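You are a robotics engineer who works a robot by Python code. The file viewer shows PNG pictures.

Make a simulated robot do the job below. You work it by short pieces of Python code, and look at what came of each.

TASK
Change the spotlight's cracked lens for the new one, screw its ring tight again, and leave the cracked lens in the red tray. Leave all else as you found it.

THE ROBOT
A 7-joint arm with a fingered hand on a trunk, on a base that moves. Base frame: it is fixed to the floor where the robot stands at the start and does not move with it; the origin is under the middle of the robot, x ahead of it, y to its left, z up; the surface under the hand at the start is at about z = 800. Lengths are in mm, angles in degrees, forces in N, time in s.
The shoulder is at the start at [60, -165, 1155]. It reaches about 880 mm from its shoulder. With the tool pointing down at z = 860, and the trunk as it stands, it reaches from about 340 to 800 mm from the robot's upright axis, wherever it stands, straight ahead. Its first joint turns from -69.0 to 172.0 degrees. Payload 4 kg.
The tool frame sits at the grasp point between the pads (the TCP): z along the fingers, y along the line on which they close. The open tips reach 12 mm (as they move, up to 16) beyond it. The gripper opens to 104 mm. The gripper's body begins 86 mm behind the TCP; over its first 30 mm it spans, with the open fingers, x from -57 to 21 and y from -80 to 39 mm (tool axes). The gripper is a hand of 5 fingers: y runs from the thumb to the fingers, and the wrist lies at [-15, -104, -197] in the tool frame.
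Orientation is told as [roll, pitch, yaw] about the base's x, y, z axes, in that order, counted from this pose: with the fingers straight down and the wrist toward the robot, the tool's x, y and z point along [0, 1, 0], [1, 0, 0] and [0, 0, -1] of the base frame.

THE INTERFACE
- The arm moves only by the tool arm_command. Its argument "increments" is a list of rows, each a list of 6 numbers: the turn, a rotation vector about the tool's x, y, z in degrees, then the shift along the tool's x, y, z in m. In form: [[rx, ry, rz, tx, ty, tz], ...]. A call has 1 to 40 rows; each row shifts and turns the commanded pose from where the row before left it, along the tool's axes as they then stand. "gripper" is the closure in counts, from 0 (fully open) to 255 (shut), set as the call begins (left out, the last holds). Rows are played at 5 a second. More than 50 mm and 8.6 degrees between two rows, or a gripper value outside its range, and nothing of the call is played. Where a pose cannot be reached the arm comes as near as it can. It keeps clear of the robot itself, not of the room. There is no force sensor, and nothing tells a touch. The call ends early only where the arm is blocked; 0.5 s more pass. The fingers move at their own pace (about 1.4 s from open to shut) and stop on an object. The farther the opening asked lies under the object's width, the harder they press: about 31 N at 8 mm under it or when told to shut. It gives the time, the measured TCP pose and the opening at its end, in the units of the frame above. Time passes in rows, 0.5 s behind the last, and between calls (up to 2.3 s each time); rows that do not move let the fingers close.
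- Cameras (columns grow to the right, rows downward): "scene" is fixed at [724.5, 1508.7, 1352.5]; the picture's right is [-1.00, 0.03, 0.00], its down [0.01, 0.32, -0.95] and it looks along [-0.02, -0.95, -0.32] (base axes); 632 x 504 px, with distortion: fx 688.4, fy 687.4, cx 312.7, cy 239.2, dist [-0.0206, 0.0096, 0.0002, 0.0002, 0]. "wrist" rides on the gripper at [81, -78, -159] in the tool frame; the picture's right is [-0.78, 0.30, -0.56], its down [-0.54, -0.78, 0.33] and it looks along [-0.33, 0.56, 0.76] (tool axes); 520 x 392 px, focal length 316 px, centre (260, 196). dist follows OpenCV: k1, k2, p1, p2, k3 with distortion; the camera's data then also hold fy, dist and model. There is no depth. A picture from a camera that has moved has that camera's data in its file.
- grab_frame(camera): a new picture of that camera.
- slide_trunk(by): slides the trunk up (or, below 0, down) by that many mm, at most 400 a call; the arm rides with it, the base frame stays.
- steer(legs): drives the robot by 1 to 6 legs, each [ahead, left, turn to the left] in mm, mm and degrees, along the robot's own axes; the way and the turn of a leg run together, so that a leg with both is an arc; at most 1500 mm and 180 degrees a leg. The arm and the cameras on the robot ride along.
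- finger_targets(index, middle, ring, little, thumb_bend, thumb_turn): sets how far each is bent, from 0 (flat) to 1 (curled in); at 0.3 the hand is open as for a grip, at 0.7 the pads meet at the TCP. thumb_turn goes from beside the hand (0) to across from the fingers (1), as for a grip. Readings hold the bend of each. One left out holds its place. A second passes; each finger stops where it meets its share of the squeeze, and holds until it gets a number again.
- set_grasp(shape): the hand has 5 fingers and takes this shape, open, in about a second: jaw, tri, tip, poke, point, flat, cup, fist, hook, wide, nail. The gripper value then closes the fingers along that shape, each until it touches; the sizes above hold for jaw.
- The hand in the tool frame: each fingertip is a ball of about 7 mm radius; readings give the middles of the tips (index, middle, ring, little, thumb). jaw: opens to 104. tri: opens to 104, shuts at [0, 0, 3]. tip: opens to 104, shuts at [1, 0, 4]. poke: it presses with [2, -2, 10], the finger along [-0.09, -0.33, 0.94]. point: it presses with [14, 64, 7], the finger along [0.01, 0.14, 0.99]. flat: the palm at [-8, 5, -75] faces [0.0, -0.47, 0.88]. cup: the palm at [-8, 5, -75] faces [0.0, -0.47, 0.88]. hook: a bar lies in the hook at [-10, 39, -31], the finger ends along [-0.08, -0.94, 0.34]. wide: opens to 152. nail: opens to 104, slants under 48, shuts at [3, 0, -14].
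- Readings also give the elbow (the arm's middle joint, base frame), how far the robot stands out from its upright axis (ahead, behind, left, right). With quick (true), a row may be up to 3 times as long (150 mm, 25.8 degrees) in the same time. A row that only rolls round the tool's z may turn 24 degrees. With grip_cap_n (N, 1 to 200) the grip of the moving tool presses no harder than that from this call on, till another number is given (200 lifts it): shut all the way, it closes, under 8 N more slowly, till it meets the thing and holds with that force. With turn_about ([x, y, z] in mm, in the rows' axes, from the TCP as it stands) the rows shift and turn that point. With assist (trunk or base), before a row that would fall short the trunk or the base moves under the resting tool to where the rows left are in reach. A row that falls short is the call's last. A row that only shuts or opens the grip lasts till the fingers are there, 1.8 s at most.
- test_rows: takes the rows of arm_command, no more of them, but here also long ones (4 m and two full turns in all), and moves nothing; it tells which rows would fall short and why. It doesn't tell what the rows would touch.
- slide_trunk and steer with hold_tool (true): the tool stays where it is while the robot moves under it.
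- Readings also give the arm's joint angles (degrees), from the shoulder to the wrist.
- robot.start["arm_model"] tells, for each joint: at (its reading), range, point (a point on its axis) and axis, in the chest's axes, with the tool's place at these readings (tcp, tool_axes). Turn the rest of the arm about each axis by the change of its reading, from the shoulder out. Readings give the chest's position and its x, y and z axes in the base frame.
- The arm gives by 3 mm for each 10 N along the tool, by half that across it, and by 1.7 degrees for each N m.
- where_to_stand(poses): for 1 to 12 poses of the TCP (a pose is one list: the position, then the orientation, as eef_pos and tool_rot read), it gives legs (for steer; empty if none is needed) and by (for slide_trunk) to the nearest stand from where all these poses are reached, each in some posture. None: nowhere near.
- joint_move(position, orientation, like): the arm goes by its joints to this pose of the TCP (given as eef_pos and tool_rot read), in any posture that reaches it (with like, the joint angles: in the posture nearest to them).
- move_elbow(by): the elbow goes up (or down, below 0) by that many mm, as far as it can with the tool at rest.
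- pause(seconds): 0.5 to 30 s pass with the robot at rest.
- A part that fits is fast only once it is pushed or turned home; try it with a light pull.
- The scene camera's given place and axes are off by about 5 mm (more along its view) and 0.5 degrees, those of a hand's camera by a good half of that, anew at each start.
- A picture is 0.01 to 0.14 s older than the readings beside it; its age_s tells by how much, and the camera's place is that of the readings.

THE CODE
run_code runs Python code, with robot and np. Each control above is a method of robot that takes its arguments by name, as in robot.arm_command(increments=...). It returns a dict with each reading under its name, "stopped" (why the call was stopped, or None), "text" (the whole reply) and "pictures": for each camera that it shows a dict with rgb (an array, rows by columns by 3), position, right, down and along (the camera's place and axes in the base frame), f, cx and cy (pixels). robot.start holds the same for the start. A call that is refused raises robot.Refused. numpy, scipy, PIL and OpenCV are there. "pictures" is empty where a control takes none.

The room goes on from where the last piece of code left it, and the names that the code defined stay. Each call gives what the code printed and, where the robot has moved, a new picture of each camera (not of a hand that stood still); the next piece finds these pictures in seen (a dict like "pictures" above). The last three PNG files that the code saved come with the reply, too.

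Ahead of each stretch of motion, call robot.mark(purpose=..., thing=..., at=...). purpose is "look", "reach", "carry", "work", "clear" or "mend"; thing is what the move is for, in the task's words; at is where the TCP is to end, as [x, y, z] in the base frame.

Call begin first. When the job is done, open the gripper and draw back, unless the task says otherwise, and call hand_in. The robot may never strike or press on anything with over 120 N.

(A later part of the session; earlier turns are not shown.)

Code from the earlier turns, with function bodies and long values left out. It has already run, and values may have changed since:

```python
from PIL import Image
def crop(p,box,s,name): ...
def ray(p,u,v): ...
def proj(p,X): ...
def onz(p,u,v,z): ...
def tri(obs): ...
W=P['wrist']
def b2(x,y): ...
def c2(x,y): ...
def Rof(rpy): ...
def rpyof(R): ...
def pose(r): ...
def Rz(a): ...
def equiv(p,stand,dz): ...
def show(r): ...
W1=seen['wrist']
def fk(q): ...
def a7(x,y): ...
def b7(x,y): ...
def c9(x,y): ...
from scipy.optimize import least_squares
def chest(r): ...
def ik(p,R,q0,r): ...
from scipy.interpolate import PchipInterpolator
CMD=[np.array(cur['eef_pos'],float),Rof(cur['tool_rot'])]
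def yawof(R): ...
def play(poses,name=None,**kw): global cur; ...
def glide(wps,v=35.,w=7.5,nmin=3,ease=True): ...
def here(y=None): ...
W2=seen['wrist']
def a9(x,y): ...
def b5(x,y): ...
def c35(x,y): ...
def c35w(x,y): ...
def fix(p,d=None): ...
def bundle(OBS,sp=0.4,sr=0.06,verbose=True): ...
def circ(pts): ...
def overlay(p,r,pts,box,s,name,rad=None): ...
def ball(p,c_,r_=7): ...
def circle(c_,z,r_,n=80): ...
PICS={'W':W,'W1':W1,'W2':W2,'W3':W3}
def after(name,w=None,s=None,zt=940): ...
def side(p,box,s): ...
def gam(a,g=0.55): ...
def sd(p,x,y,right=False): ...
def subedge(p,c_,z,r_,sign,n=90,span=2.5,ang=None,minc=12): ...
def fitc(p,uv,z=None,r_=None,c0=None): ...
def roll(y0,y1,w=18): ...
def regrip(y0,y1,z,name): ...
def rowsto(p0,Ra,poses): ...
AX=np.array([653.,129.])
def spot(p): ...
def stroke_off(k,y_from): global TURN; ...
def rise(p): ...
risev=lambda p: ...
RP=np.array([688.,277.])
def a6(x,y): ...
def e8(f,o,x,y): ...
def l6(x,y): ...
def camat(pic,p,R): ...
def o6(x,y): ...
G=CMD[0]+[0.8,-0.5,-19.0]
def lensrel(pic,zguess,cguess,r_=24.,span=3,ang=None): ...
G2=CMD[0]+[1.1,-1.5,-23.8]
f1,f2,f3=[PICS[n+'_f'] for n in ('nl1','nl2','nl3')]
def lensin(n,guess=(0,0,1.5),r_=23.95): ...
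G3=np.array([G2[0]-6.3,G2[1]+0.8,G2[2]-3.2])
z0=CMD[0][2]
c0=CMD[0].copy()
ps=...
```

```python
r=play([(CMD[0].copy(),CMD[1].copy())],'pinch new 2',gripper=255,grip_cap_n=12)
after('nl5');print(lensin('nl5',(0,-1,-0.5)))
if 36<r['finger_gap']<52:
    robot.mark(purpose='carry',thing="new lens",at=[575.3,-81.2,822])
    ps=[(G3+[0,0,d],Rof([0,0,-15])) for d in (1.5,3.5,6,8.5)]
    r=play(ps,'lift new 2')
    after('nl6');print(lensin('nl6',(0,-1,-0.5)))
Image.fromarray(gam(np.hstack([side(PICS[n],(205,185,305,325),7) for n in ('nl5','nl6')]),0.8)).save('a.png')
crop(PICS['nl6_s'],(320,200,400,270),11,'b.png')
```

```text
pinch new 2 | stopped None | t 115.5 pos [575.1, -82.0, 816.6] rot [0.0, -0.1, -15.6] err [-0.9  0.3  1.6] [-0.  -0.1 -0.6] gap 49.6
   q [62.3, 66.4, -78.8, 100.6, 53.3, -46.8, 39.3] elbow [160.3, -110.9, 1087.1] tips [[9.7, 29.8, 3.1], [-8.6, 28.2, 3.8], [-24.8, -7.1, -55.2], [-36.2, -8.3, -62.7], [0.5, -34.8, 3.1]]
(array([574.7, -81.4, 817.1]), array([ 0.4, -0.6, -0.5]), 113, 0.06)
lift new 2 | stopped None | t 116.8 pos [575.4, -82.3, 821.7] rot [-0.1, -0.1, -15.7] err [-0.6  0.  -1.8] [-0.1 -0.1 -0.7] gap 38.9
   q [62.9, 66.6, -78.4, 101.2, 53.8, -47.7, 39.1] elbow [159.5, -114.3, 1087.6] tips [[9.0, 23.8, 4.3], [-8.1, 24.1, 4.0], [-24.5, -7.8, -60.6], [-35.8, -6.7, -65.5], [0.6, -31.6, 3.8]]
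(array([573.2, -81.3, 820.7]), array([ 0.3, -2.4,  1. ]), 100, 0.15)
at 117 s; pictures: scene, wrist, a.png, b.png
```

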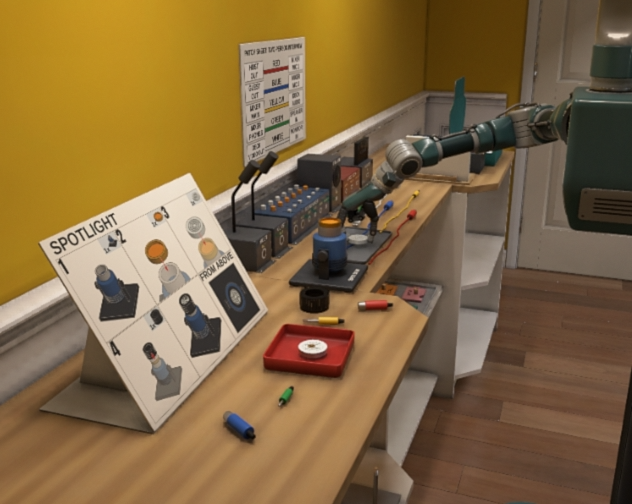

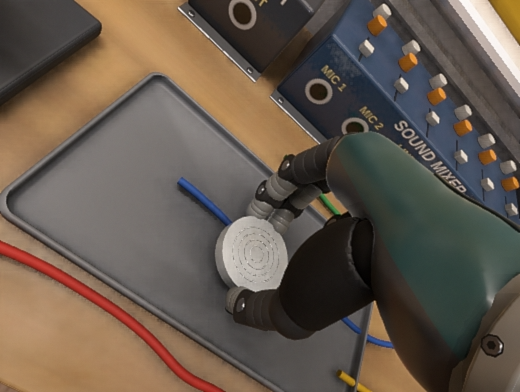

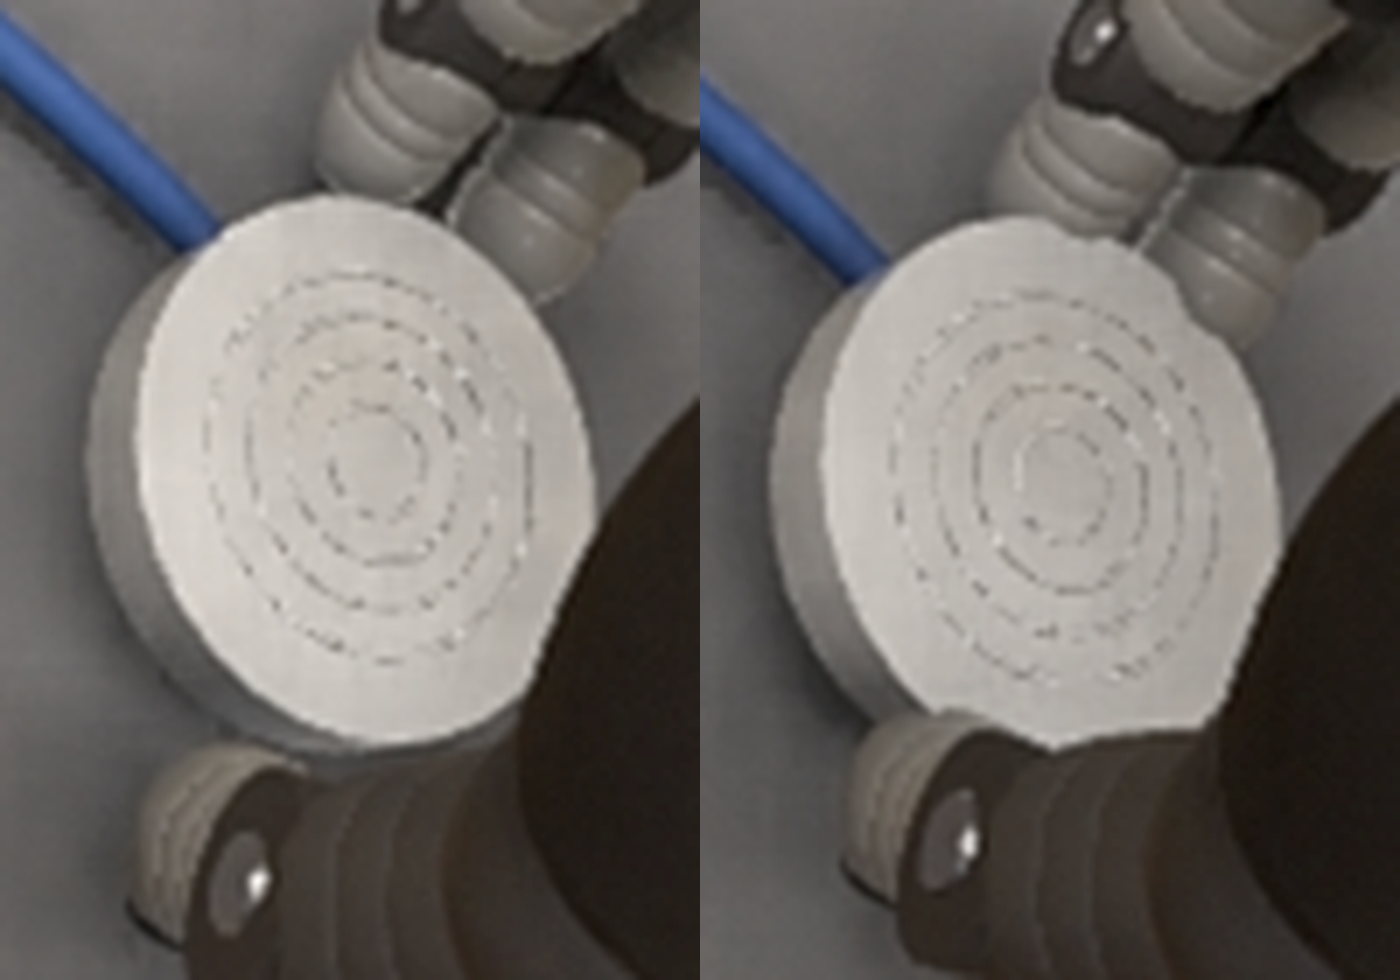

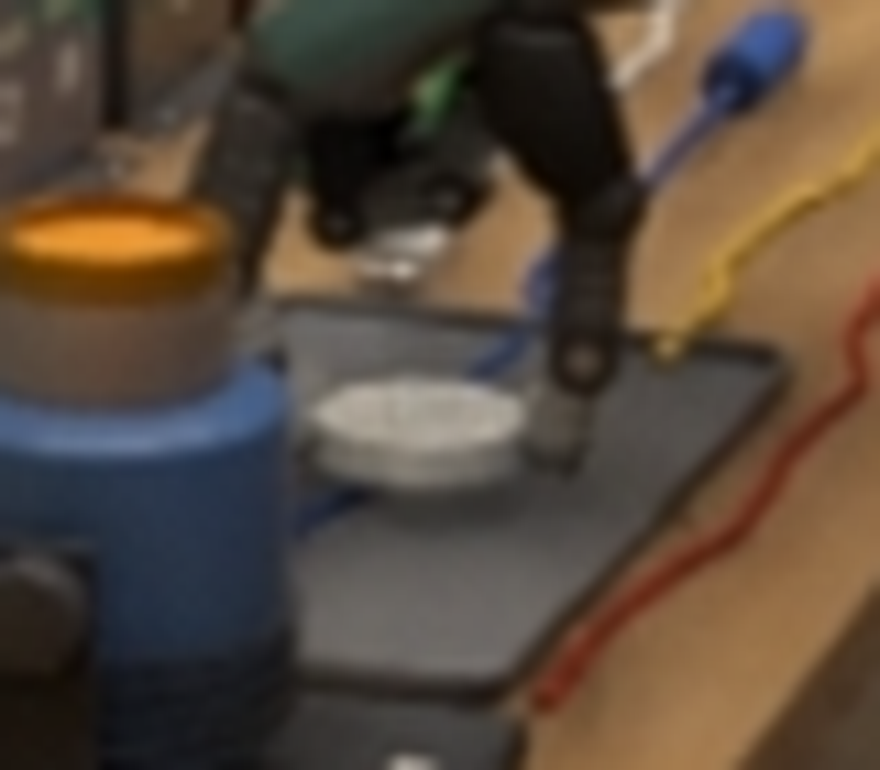

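```python
def lens5(n,guess,r_=23.95,verbose=True):
    """lens top in the tool frame, with tilt; leaves out the arcs near the fingers"""
    f=camat(PICS[n],np.zeros(3),np.diag([1,-1,-1.]))   # frame: x=tool x, y=-tool y, z up
    x=np.array([guess[0],-guess[1],-guess[2]],float)
    ang=np.r_[np.arange(-55,62,2),np.arange(178,228,2)]
    for span in (3,1.5):
        uv=subedge(f,x[:2],x[2],r_,-1,span=span,ang=ang)
        def res(x):
            X=np.array([onz(f,u,v,x[2]) for u,v in uv]);return np.linalg.norm(X[:,:2]-x[:2],axis=1)-r_
        s=least_squares(res,x,loss='cauchy',f_scale=0.1);x=s.x
    return np.round([x[0],-x[1],-x[2]],2).tolist(),len(uv),round(float(np.median(np.abs(s.fun))),2)
r=robot.pause(seconds=3);cur=r;show(r)
after('nl7')
for n in ('ol2','ol3','ol4','tr1','tr2','nl2','nl4','nl5','nl6','nl7'): print(n,lens5(n,(0,-1.5,0.5)))
Image.fromarray(gam(np.hstack([side(PICS[n],(205,185,305,325),7) for n in ('nl6','nl7')]),0.8)).save('a.png')
Image.fromarray(gam(np.hstack([side(PICS[n+'_s'],(335,215,385,255),14) for n in ('nl5','nl7')]),0.7)).save('b.png')
```

```text
{'stopped': None, 'clock': 119.8, 'eef_pos': [575.3, -82.2, 821.4], 'tool_rot': [-0.1, -0.1, -15.7], 'finger_gap': 38.6, 'bend': [0.57, 0.57, 1.0, 1.0, 0.54, 1.0], 'fingertips': [[9.0, 23.8, 4.3], [-8.1, 24.1, 4.0], [-24.7, -5.1, -65.0], [-37.1, -5.9, -69.5], [0.6, -31.6, 3.8]], 'joint angles': [62.9, 66.6, -78.4, 101.2, 53.8, -47.7, 39.1], 'elbow': [159.5, -114.3, 1087.6], 'robot x, y, heading': [153.7, 395.3, -21.8], 'chest position': [153.0, 389.7, 1154.1]}
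ol2 ([-0.53, -0.47, 1.77], 71, 0.07)
ol3 ([-0.73, -1.5, 2.1], 72, 0.09)
ol4 ([-0.72, -0.28, 1.63], 79, 0.07)
tr1 ([-0.28, -0.58, 0.46], 80, 0.07)
tr2 ([-0.39, 0.2, -0.39], 76, 0.06)
nl2 ([0.32, -0.42, 1.31], 84, 0.07)
nl4 ([0.19, -0.86, -0.27], 81, 0.07)
nl5 ([0.44, -0.58, -0.51], 81, 0.08)
nl6 ([0.09, -2.03, 1.5], 84, 0.11)
nl7 ([0.19, -2.2, 1.3], 84, 0.14)
at 120 s; pictures: scene, wrist, a.png, b.png
```

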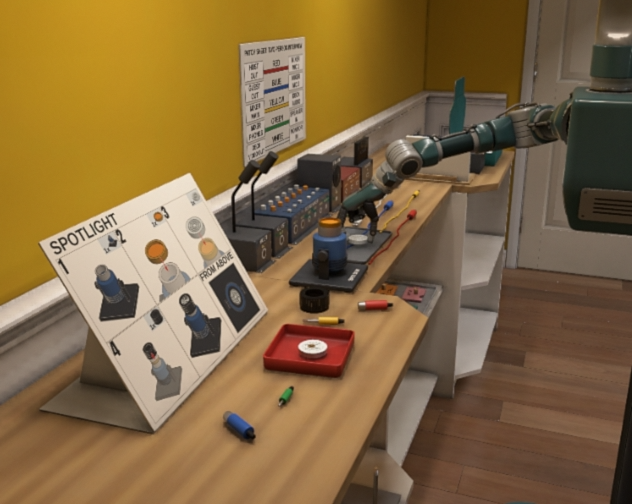

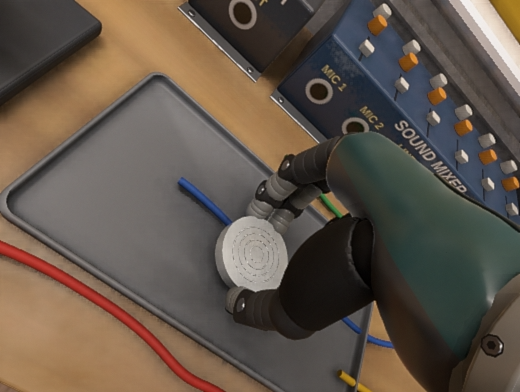

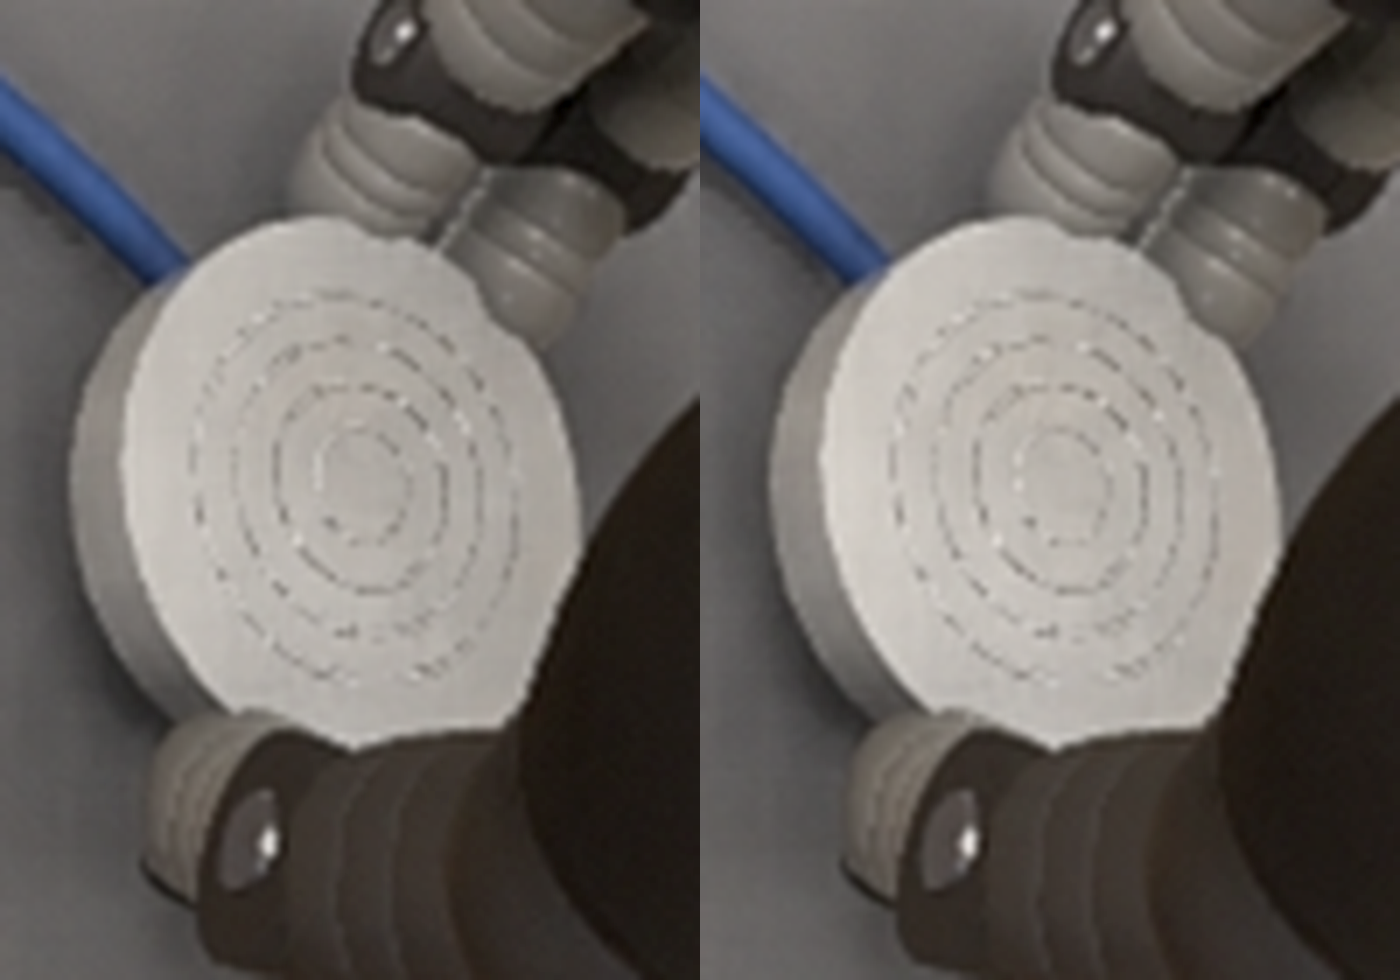

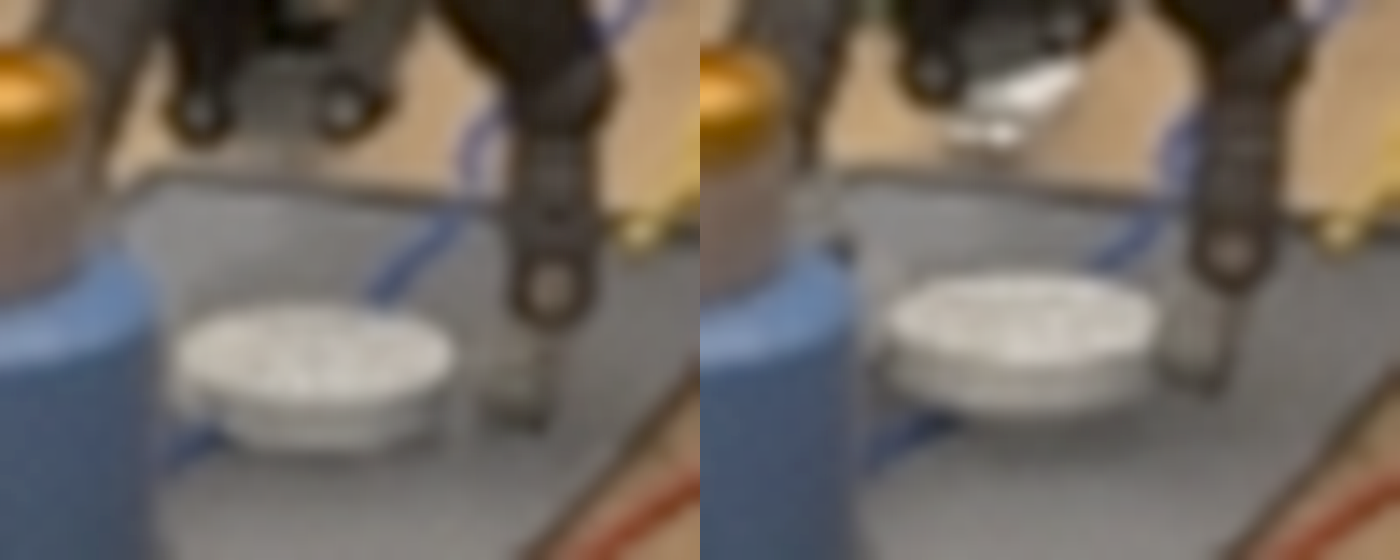

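```python
def smooth(wps,n):
    """minimum-jerk timing along a smooth curve through [x,y,z,yaw] points"""
    wps=np.array(wps,float)
    d=np.maximum(np.linalg.norm(np.diff(wps[:,:3],axis=0),axis=1),np.abs(np.diff(wps[:,3]))*3)
    s=np.r_[0,np.cumsum(d)];f=PchipInterpolator(s,wps)
    t=np.arange(1,n+1)/n;k=(1-np.cos(np.pi*t))/2
    return [(q[:3],Rof([0,0,q[3]])) for q in f(k*s[-1])]
# the old lens lay centred with the aim at G; this lens sits 1.6 mm further to the thumb side
yt=Rz(-10)@[1,0,0];xt=Rz(-10)@[0,1,0]
G4=G+1.6*yt-0.6*xt;print(G,G4)
robot.mark(purpose='carry',thing="new lens",at=[653.5,128.5,950])
ps=smooth([here(-15),[578,-76,875,-15],[600,0,945,-13],[640,98,962,-10.5],[*G4[:2],952,-10]],20)
print(np.array([np.linalg.norm(x[3:])*1000 for x in rowsto(*CMD,ps)]))
r=play(ps,'new over filter')
after('nl8');print(lens5('nl8',(0,-1.5,0.5)))
crop(PICS['nl8'],(170,160,340,340),6,'a.png');crop(PICS['nl8_s'],(290,180,370,260),11,'b.png')
```

```text
[653.8 128.5 943. ] [655.3 127.6 943. ]
[ 2.   6.   9.7 12.7 14.6 15.5 19.6 23.7 25.7 24.3 21.6 22.7 22.5 20.9
 18.2 14.9 12.2  9.2  5.7  1.9]
new over filter | stopped None | t 124.0 pos [655.6, 127.5, 951.2] rot [0.0, 0.3, -10.7] err [ 0.3 -0.1 -0.8] [ 0.1  0.3 -0.7] gap 38.6
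   q [78.7, 41.6, -76.9, 109.8, 53.4, -77.1, 56.9] elbow [310.6, -70.7, 1107.1] tips [[9.0, 23.8, 4.3], [-8.1, 24.1, 4.0], [-24.7, -5.1, -65.0], [-37.1, -5.9, -69.5], [0.6, -31.6, 3.8]]
([0.01, -2.0, 1.79], 75, 0.09)
at 124 s; pictures: scene, wrist, a.png, b.png
```

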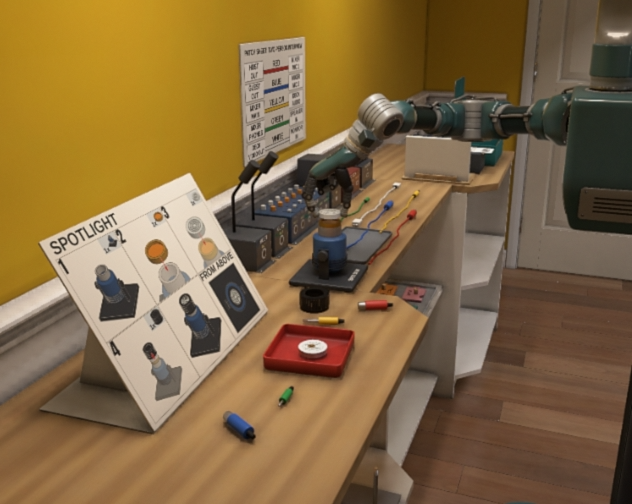

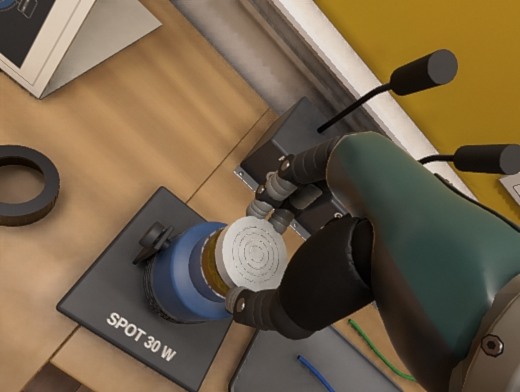

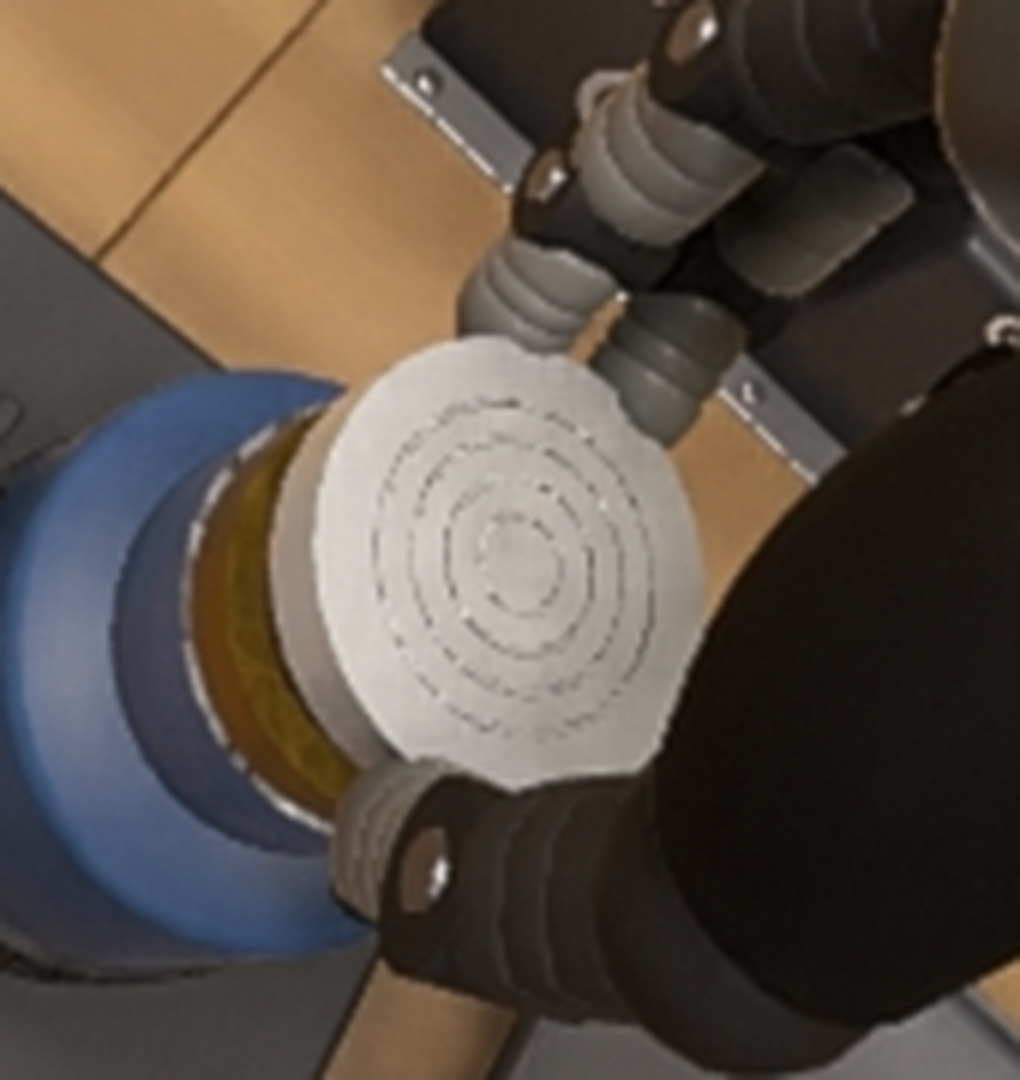

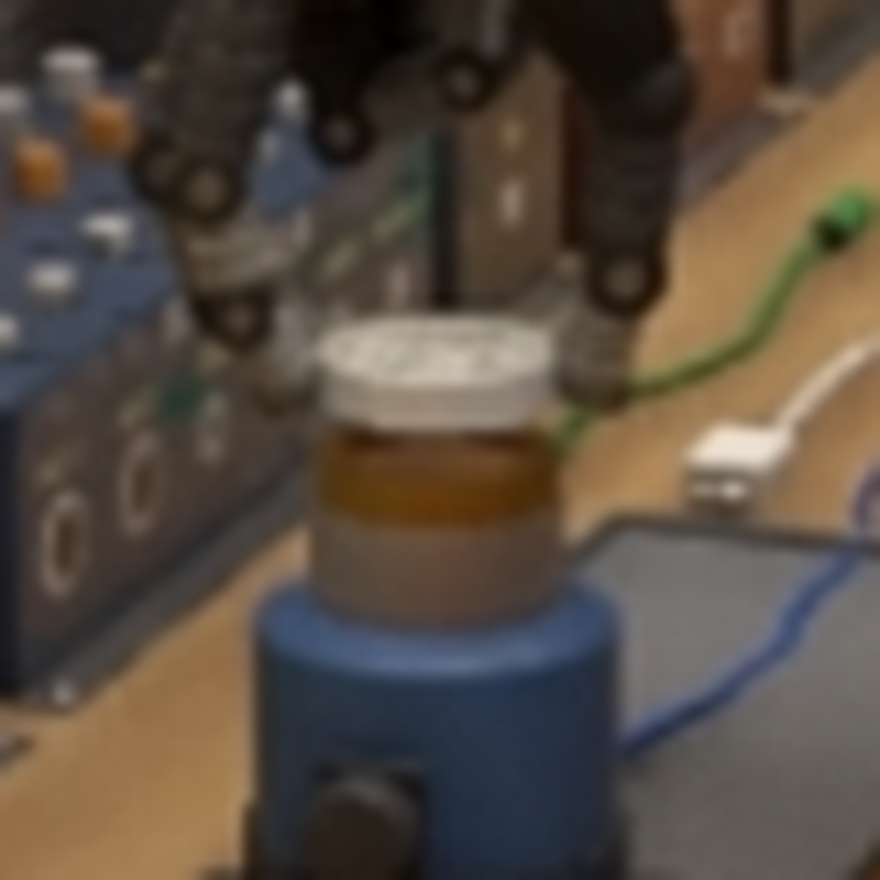

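```python
from scipy.ndimage import map_coordinates
def arcfit(n,z,r_,ang,mode,c0=None,span=3,free_r=False):
    p,R=pose(PICS[n+'_r']);f=camat(PICS[n],p,R);g=f['rgb'].astype(float)
    yaw=PICS[n+'_r']['tool_rot'][2];x=np.array(AX if c0 is None else c0,float)
    for sp in (span,1.6):
        uv=[]
        for t in np.radians(np.array(ang)+yaw):
            rr=r_+np.linspace(-sp,sp,61);q=proj(f,np.c_[x[0]+rr*np.cos(t),x[1]+rr*np.sin(t),np.full(61,z)])
            v=np.stack([map_coordinates(g[...,k],[q[:,1],q[:,0]],order=3) for k in range(3)],-1)
            d={'ridge':v[:,2],'orange':-np.gradient(v[:,0]-v[:,2]),'blue':np.gradient(v[:,2]),'dark':np.gradient(v.mean(1))}[mode]
            i=np.argmax(d)
            if 1<i<59: uv.append(q[i])
        X=np.array([onz(f,u,v,z) for u,v in uv])
        s=least_squares(lambda c_:np.linalg.norm(X[:,:2]-c_[:2],axis=1)-(c_[2] if free_r else r_),np.r_[x,r_],loss='cauchy',f_scale=0.15);x=s.x[:2]
    return np.round(s.x,2).tolist(),np.round(x-p[:2],2).tolist(),len(uv),round(float(np.median(np.abs(s.fun))),2)
A1=np.arange(65,185,2)
for n in ('ol1','ol2','ol4','nl8'):
    print(n,PICS[n+'_r']['eef_pos'],'rim',arcfit(n,921.5,24.5,A1,'ridge'),'neck base',arcfit(n,900,24.9,np.arange(75,200,2),'blue'))
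for n in ('ol1','ol2'): print(n,lensin(n,(0,0,19.4 if n=='ol1' else 1.5)))
p,R=pose(cur);l8=lens5('nl8',(0,-1.5,0.5))[0];print('held lens',p+R@l8,R@l8)
```

```text
ol1 [650.8, 129.1, 959.2] rim ([651.82, 128.32, 24.5], [1.02, -0.78], 56, 0.05) neck base ([652.16, 127.81, 24.9], [1.36, -1.29], 63, 0.05)
ol2 [653.6, 130.4, 941.5] rim ([653.11, 129.84, 24.5], [-0.49, -0.56], 55, 0.05) neck base ([653.45, 129.24, 24.9], [-0.15, -1.16], 63, 0.06)
ol4 [653.7, 128.8, 963.6] rim ([653.53, 127.77, 24.5], [-0.17, -1.03], 60, 0.06) neck base ([653.9, 127.25, 24.9], [0.2, -1.55], 63, 0.06)
nl8 [655.6, 127.5, 951.2] rim ([652.95, 128.19, 24.5], [-2.65, 0.69], 55, 0.05) neck base ([653.38, 127.6, 24.9], [-2.22, 0.1], 63, 0.06)
ol1 (array([651.8, 128.4, 939.5]), array([-0.6,  1. , 19.7]), 119, 0.07)
ol2 (array([652.8, 130.1, 940.1]), array([-0.4, -0.7,  1.4]), 110, 0.06)
held lens [653.6 127.9 949.4] [-2.   0.4 -1.8]
at 124 s; pictures: none, as the robot has not moved
```

```python
G5=np.r_[G4[:2]+[-0.65,0.3],941.8]
robot.mark(purpose='carry',thing="new lens",at=[655,127.8,941.5])
ps=[(np.r_[G5[:2],z],Rof([0,0,-10])) for z in (950.5,947.5,945,943,941.8)]
r=play(ps,'new on filter')
after('nl9');p,R=pose(cur);l9=lens5('nl9',(0,-1.5,0.5));print(l9,'held lens',p+R@l9[0],R@l9[0])
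print('rim',arcfit('nl9',921.5,24.5,A1,'ridge'),'neck base',arcfit('nl9',900,24.9,np.arange(75,200,2),'blue'))
crop(PICS['nl9'],(170,160,340,340),6,'a.png')
Image.fromarray(np.hstack([side(PICS[n+'_s'],(305,195,355,245),14) for n in ('ol2','nl9')])).save('b.png')
```

```text
new on filter | stopped None | t 125.8 pos [655.6, 128.2, 940.5] rot [0.1, 0.2, -10.7] err [ 1.   0.3 -1.3] [ 0.1  0.2 -0.7] gap 38.6
   q [77.5, 41.7, -77.3, 110.0, 52.1, -76.3, 57.2] elbow [309.3, -74.1, 1103.3] tips [[9.0, 23.8, 4.3], [-8.1, 24.1, 4.0], [-24.7, -5.1, -65.0], [-37.1, -5.9, -69.5], [0.6, -31.6, 3.8]]
([-0.03, -1.93, 1.77], 69, 0.13) held lens [653.7 128.5 938.7] [-1.9  0.3 -1.8]
rim ([653.37, 128.86, 24.5], [-2.23, 0.66], 44, 0.09) neck base ([653.94, 127.94, 24.9], [-1.66, -0.26], 63, 0.05)
at 126 s; pictures: scene, wrist, a.png, b.png
```

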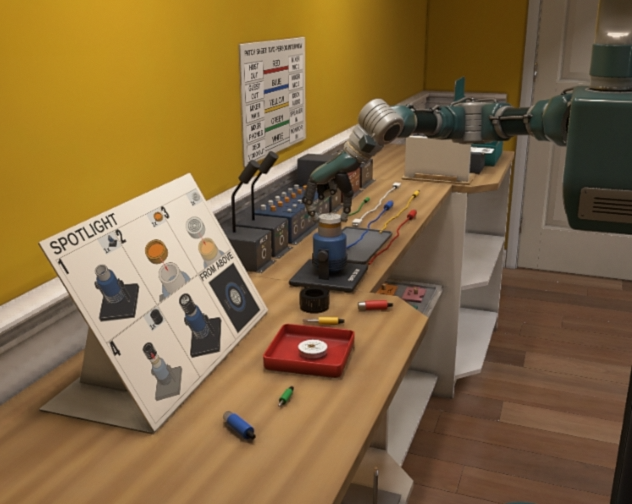

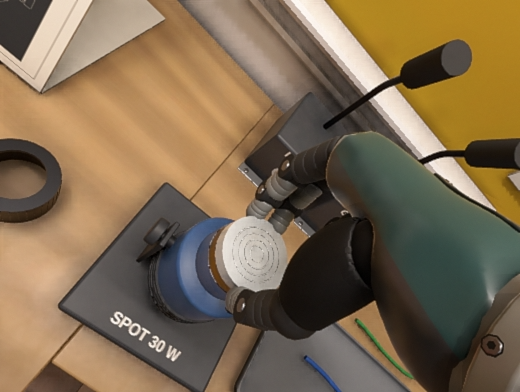

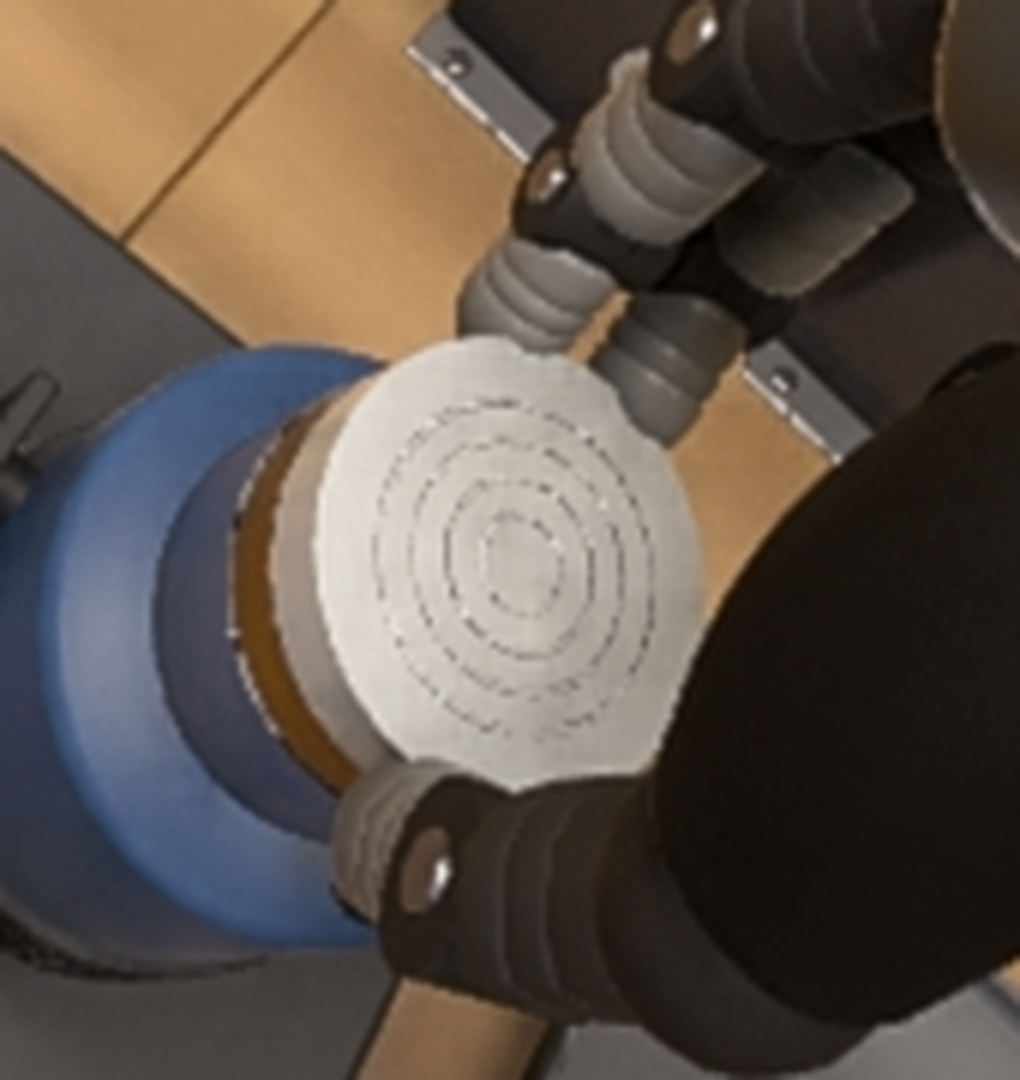

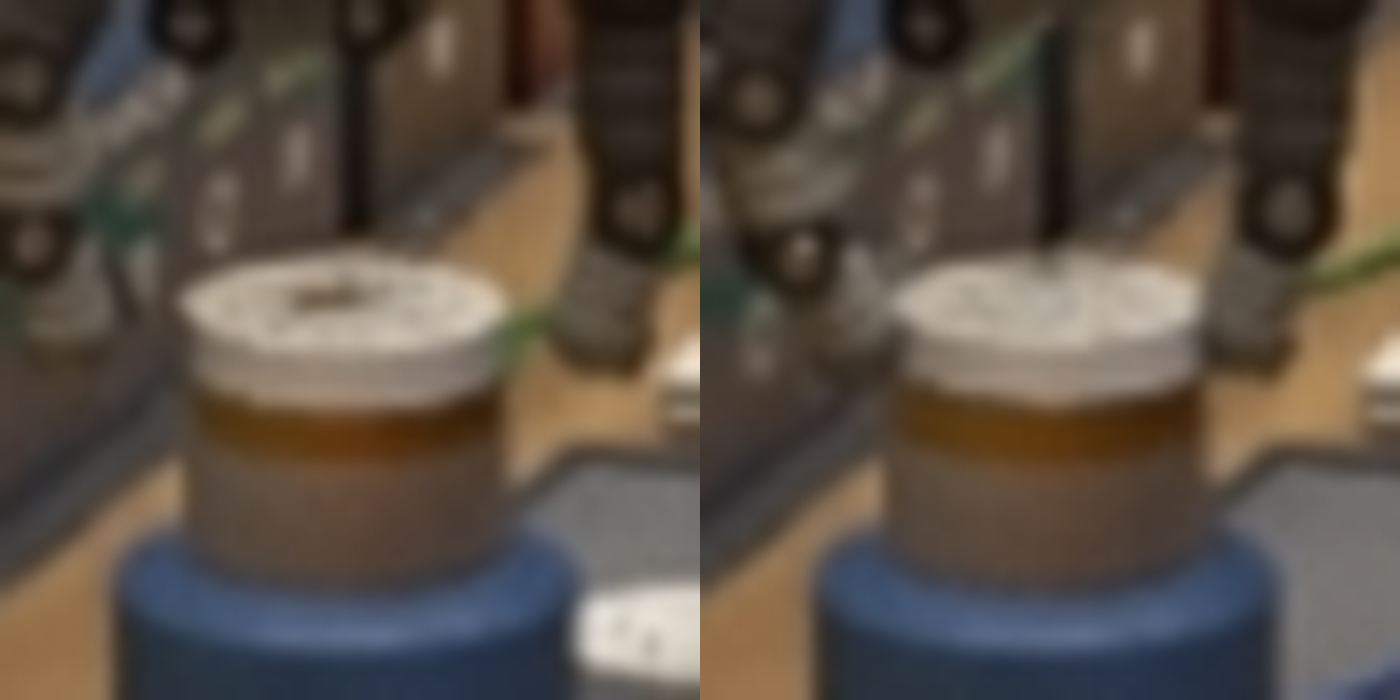

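```python
robot.mark(purpose='clear',thing="new lens",at=[655,127.8,941])
r=play([(CMD[0].copy(),CMD[1].copy())],'let go new',gripper=75,grip_cap_n=200)
after('nl10');p,R=pose(cur);l=lensin('nl10',(0,-2,1));print(l,l[0]-p)
print('rim',arcfit('nl10',921.5,24.5,A1,'ridge'),'neck base',arcfit('nl10',900,24.9,np.arange(75,200,2),'blue'))
Image.fromarray(np.hstack([side(PICS[n],(185,200,300,310),7) for n in ('ol2','nl10')])).save('a.png')
Image.fromarray(np.hstack([side(PICS[n+'_s'],(305,195,355,245),14) for n in ('ol2','nl10')])).save('b.png')
```

```text
let go new | stopped None | t 127.5 pos [654.8, 127.4, 940.0] rot [0.0, 0.2, -10.7] err [ 0.2 -0.5 -1.8] [ 0.   0.2 -0.7] gap 75.9
   q [77.4, 41.8, -77.3, 110.0, 52.0, -76.2, 57.3] elbow [307.7, -75.4, 1101.0] tips [[9.2, 44.0, 4.4], [-8.0, 45.1, 4.0], [-24.7, -6.4, -55.7], [-36.4, -8.0, -61.4], [0.3, -45.2, 2.6]]
(array([652.2, 128.9, 940.2]), array([ 1. , -2.8, -0.2]), 109, 0.07) [-2.6  1.5  0.2]
rim ([653.16, 128.25, 24.5], [-1.64, 0.85], 48, 0.1) neck base ([653.7, 127.23, 24.9], [-1.1, -0.17], 63, 0.07)
at 128 s; pictures: scene, wrist, a.png, b.png
```

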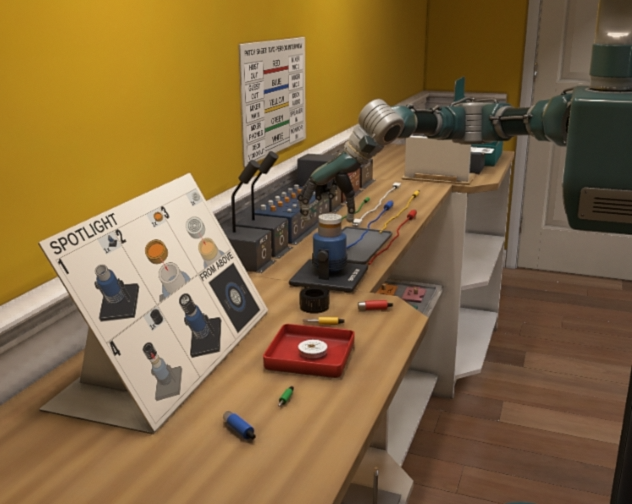

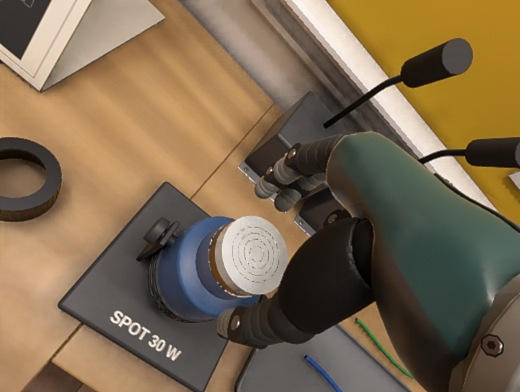

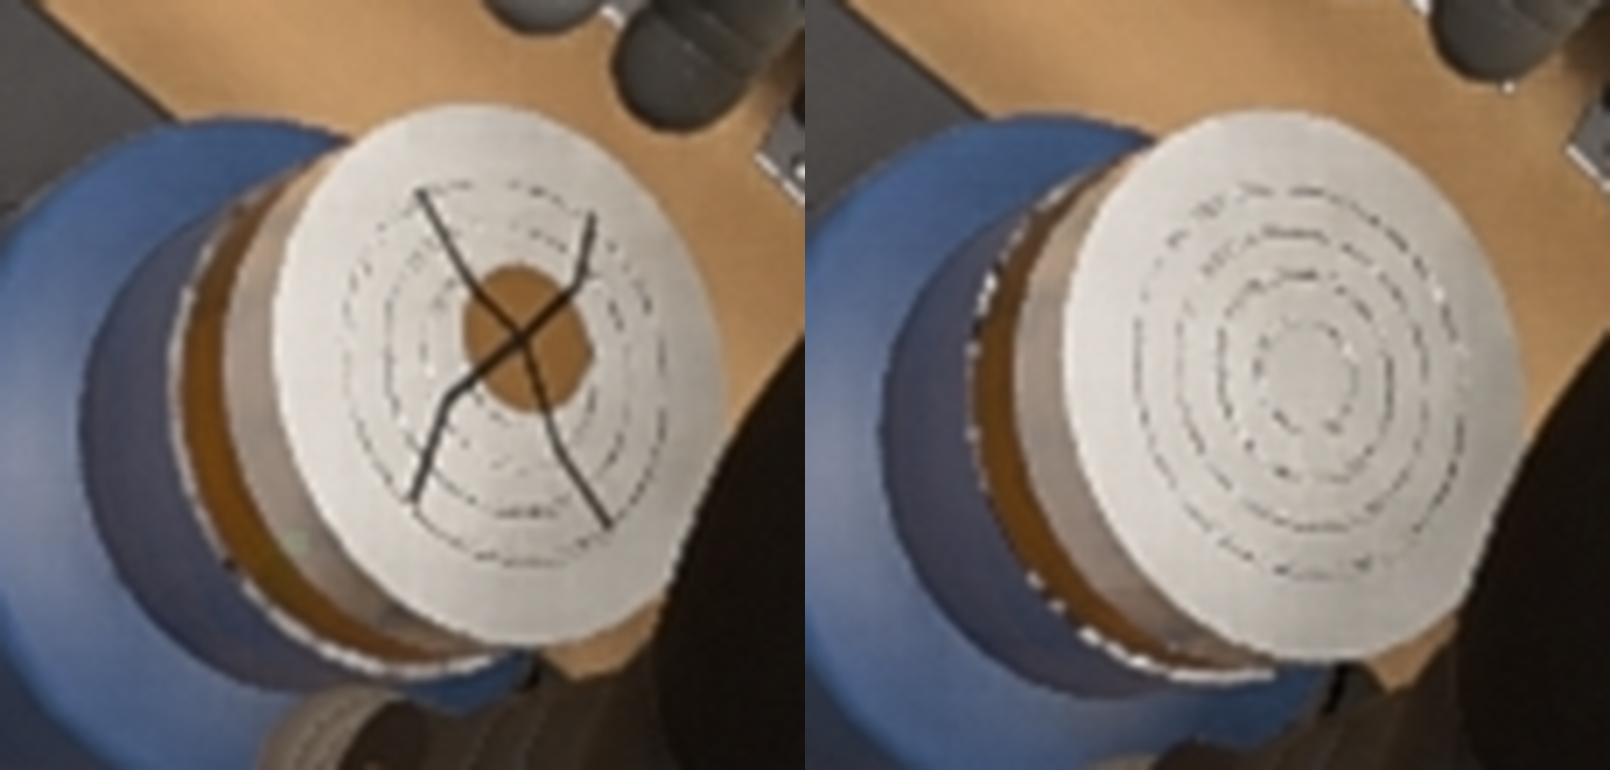

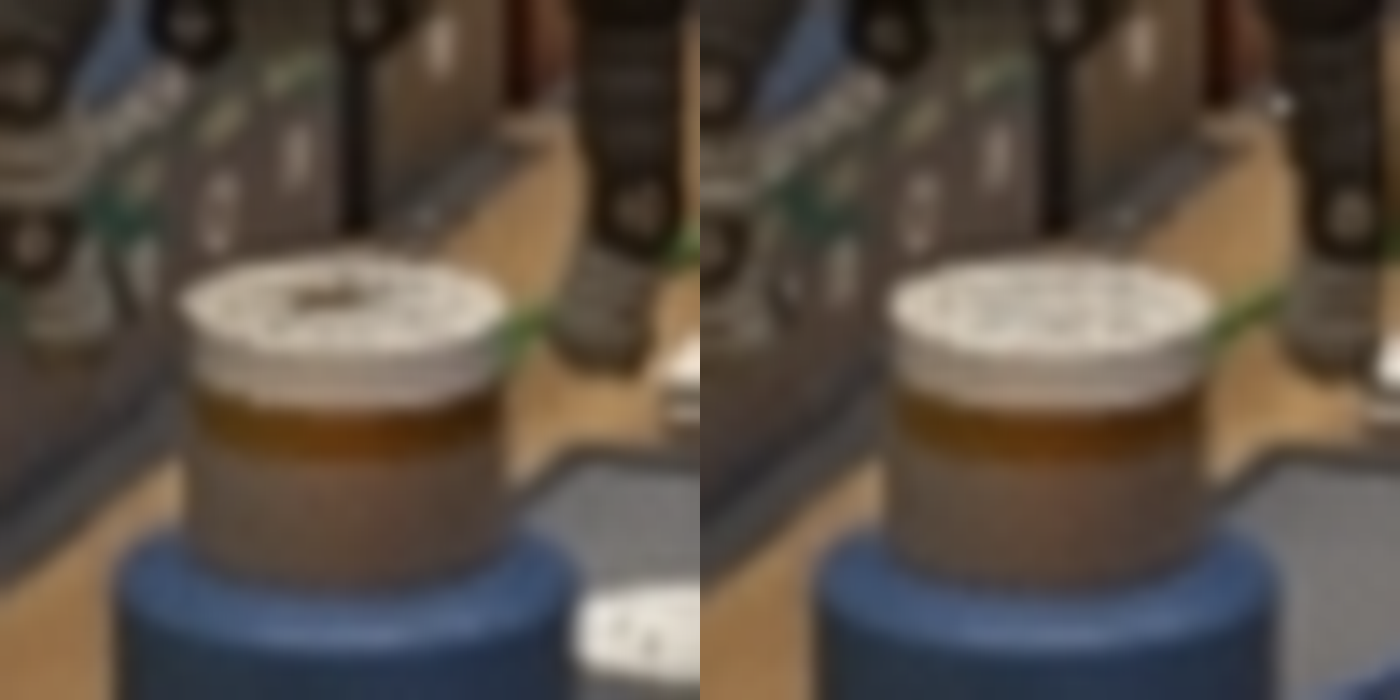

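```python
def ringfit(n,guess,r_=18.8,ang=None,sign=0,fixz=None,span=3):
    p,R=pose(PICS[n+'_r']);f=camat(PICS[n],p,R);x=np.array(guess,float)
    for sp in (span,1.5):
        uv=subedge(f,x[:2],x[2],r_,sign,n=120,span=sp,ang=ang,minc=3)
        uv=uv[(uv[:,0]>2)]
        def res(x):
            X=np.array([onz(f,u,v,x[2] if fixz is None else fixz) for u,v in uv]);return np.linalg.norm(X[:,:2]-x[:2],axis=1)-r_
        s=least_squares(res,x,loss='cauchy',f_scale=0.1);x=s.x
    return x,x-p,R.T@(x-p),len(uv),round(float(np.median(np.abs(s.fun))),2)
for n in ('ol4','nl8','nl10'): print(n,ringfit(n,[688,277,830.5],28.5,ang=np.arange(-130,20,2),fixz=830.5))
robot.mark(purpose='reach',thing="spotlight's ring",at=[*RP,817])
ps=glide([here(-10),[*G5[:2],963,-10],[668,200,962,-10],[685,268,900,-10],[*RP,850,-10],[*RP,826,-10]],v=28)+[(np.r_[RP,819],Rof([0,0,-10]))]
print(len(ps),robot.test_rows(increments=rowsto(*CMD,ps))['text'][:200])
r=play(ps,'at ring again',gripper=62)
after('rg1')
print(ringfit('rg1',[688,277,830.5],28.4,ang=np.arange(-40,175,2)))
crop(PICS['rg1'],(170,160,340,340),6,'a.png');crop(PICS['rg1_s'],(270,200,400,340),7,'b.png')
```

```text
ol4 (array([690.4, 277. , 830.5]), array([  36.7,  148.2, -133.1]), array([152.6,   9.4, 132.9]), 72, 0.17)
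nl8 (array([689.9, 276.9, 830.5]), array([  34.3,  149.4, -120.7]), array([153.2,   6.6, 120.7]), 71, 0.1)
nl10 (array([690.3, 276.5, 830.5]), array([  35.5,  149.1, -109.5]), array([153.1,   7.6, 109.5]), 73, 0.14)
13 every row is in reach
fingertips at the last pose, as now bent (base frame): [[734.0, 277.0, 813.0], [731.0, 261.0, 813.0], [678.0, 253.0, 873.0], [675.0, 243.0, 879.0], [645.0, 285.0, 814.0]]
at ring again | stopped None | t 130.5 pos [689.0, 277.9, 816.1] rot [0.1, 0.2, -10.7] err [ 1.   0.9 -2.9] [ 0.1  0.2 -0.7] gap 80.6
   q [68.6, 18.6, -88.6, 98.3, 33.9, -75.4, 74.1] elbow [395.1, 23.4, 1032.2] tips [[8.2, 46.3, 4.1], [-7.9, 47.0, 3.9], [-25.6, -6.7, -54.7], [-36.4, -8.0, -61.4], [-0.2, -47.0, 2.9]]
(array([689.2, 279.9, 831.7]), array([ 0.2,  2. , 15.6]), array([  2.1,  -0.2, -15.6]), 104, 0.1)
at 131 s; pictures: scene, wrist, a.png, b.png
```

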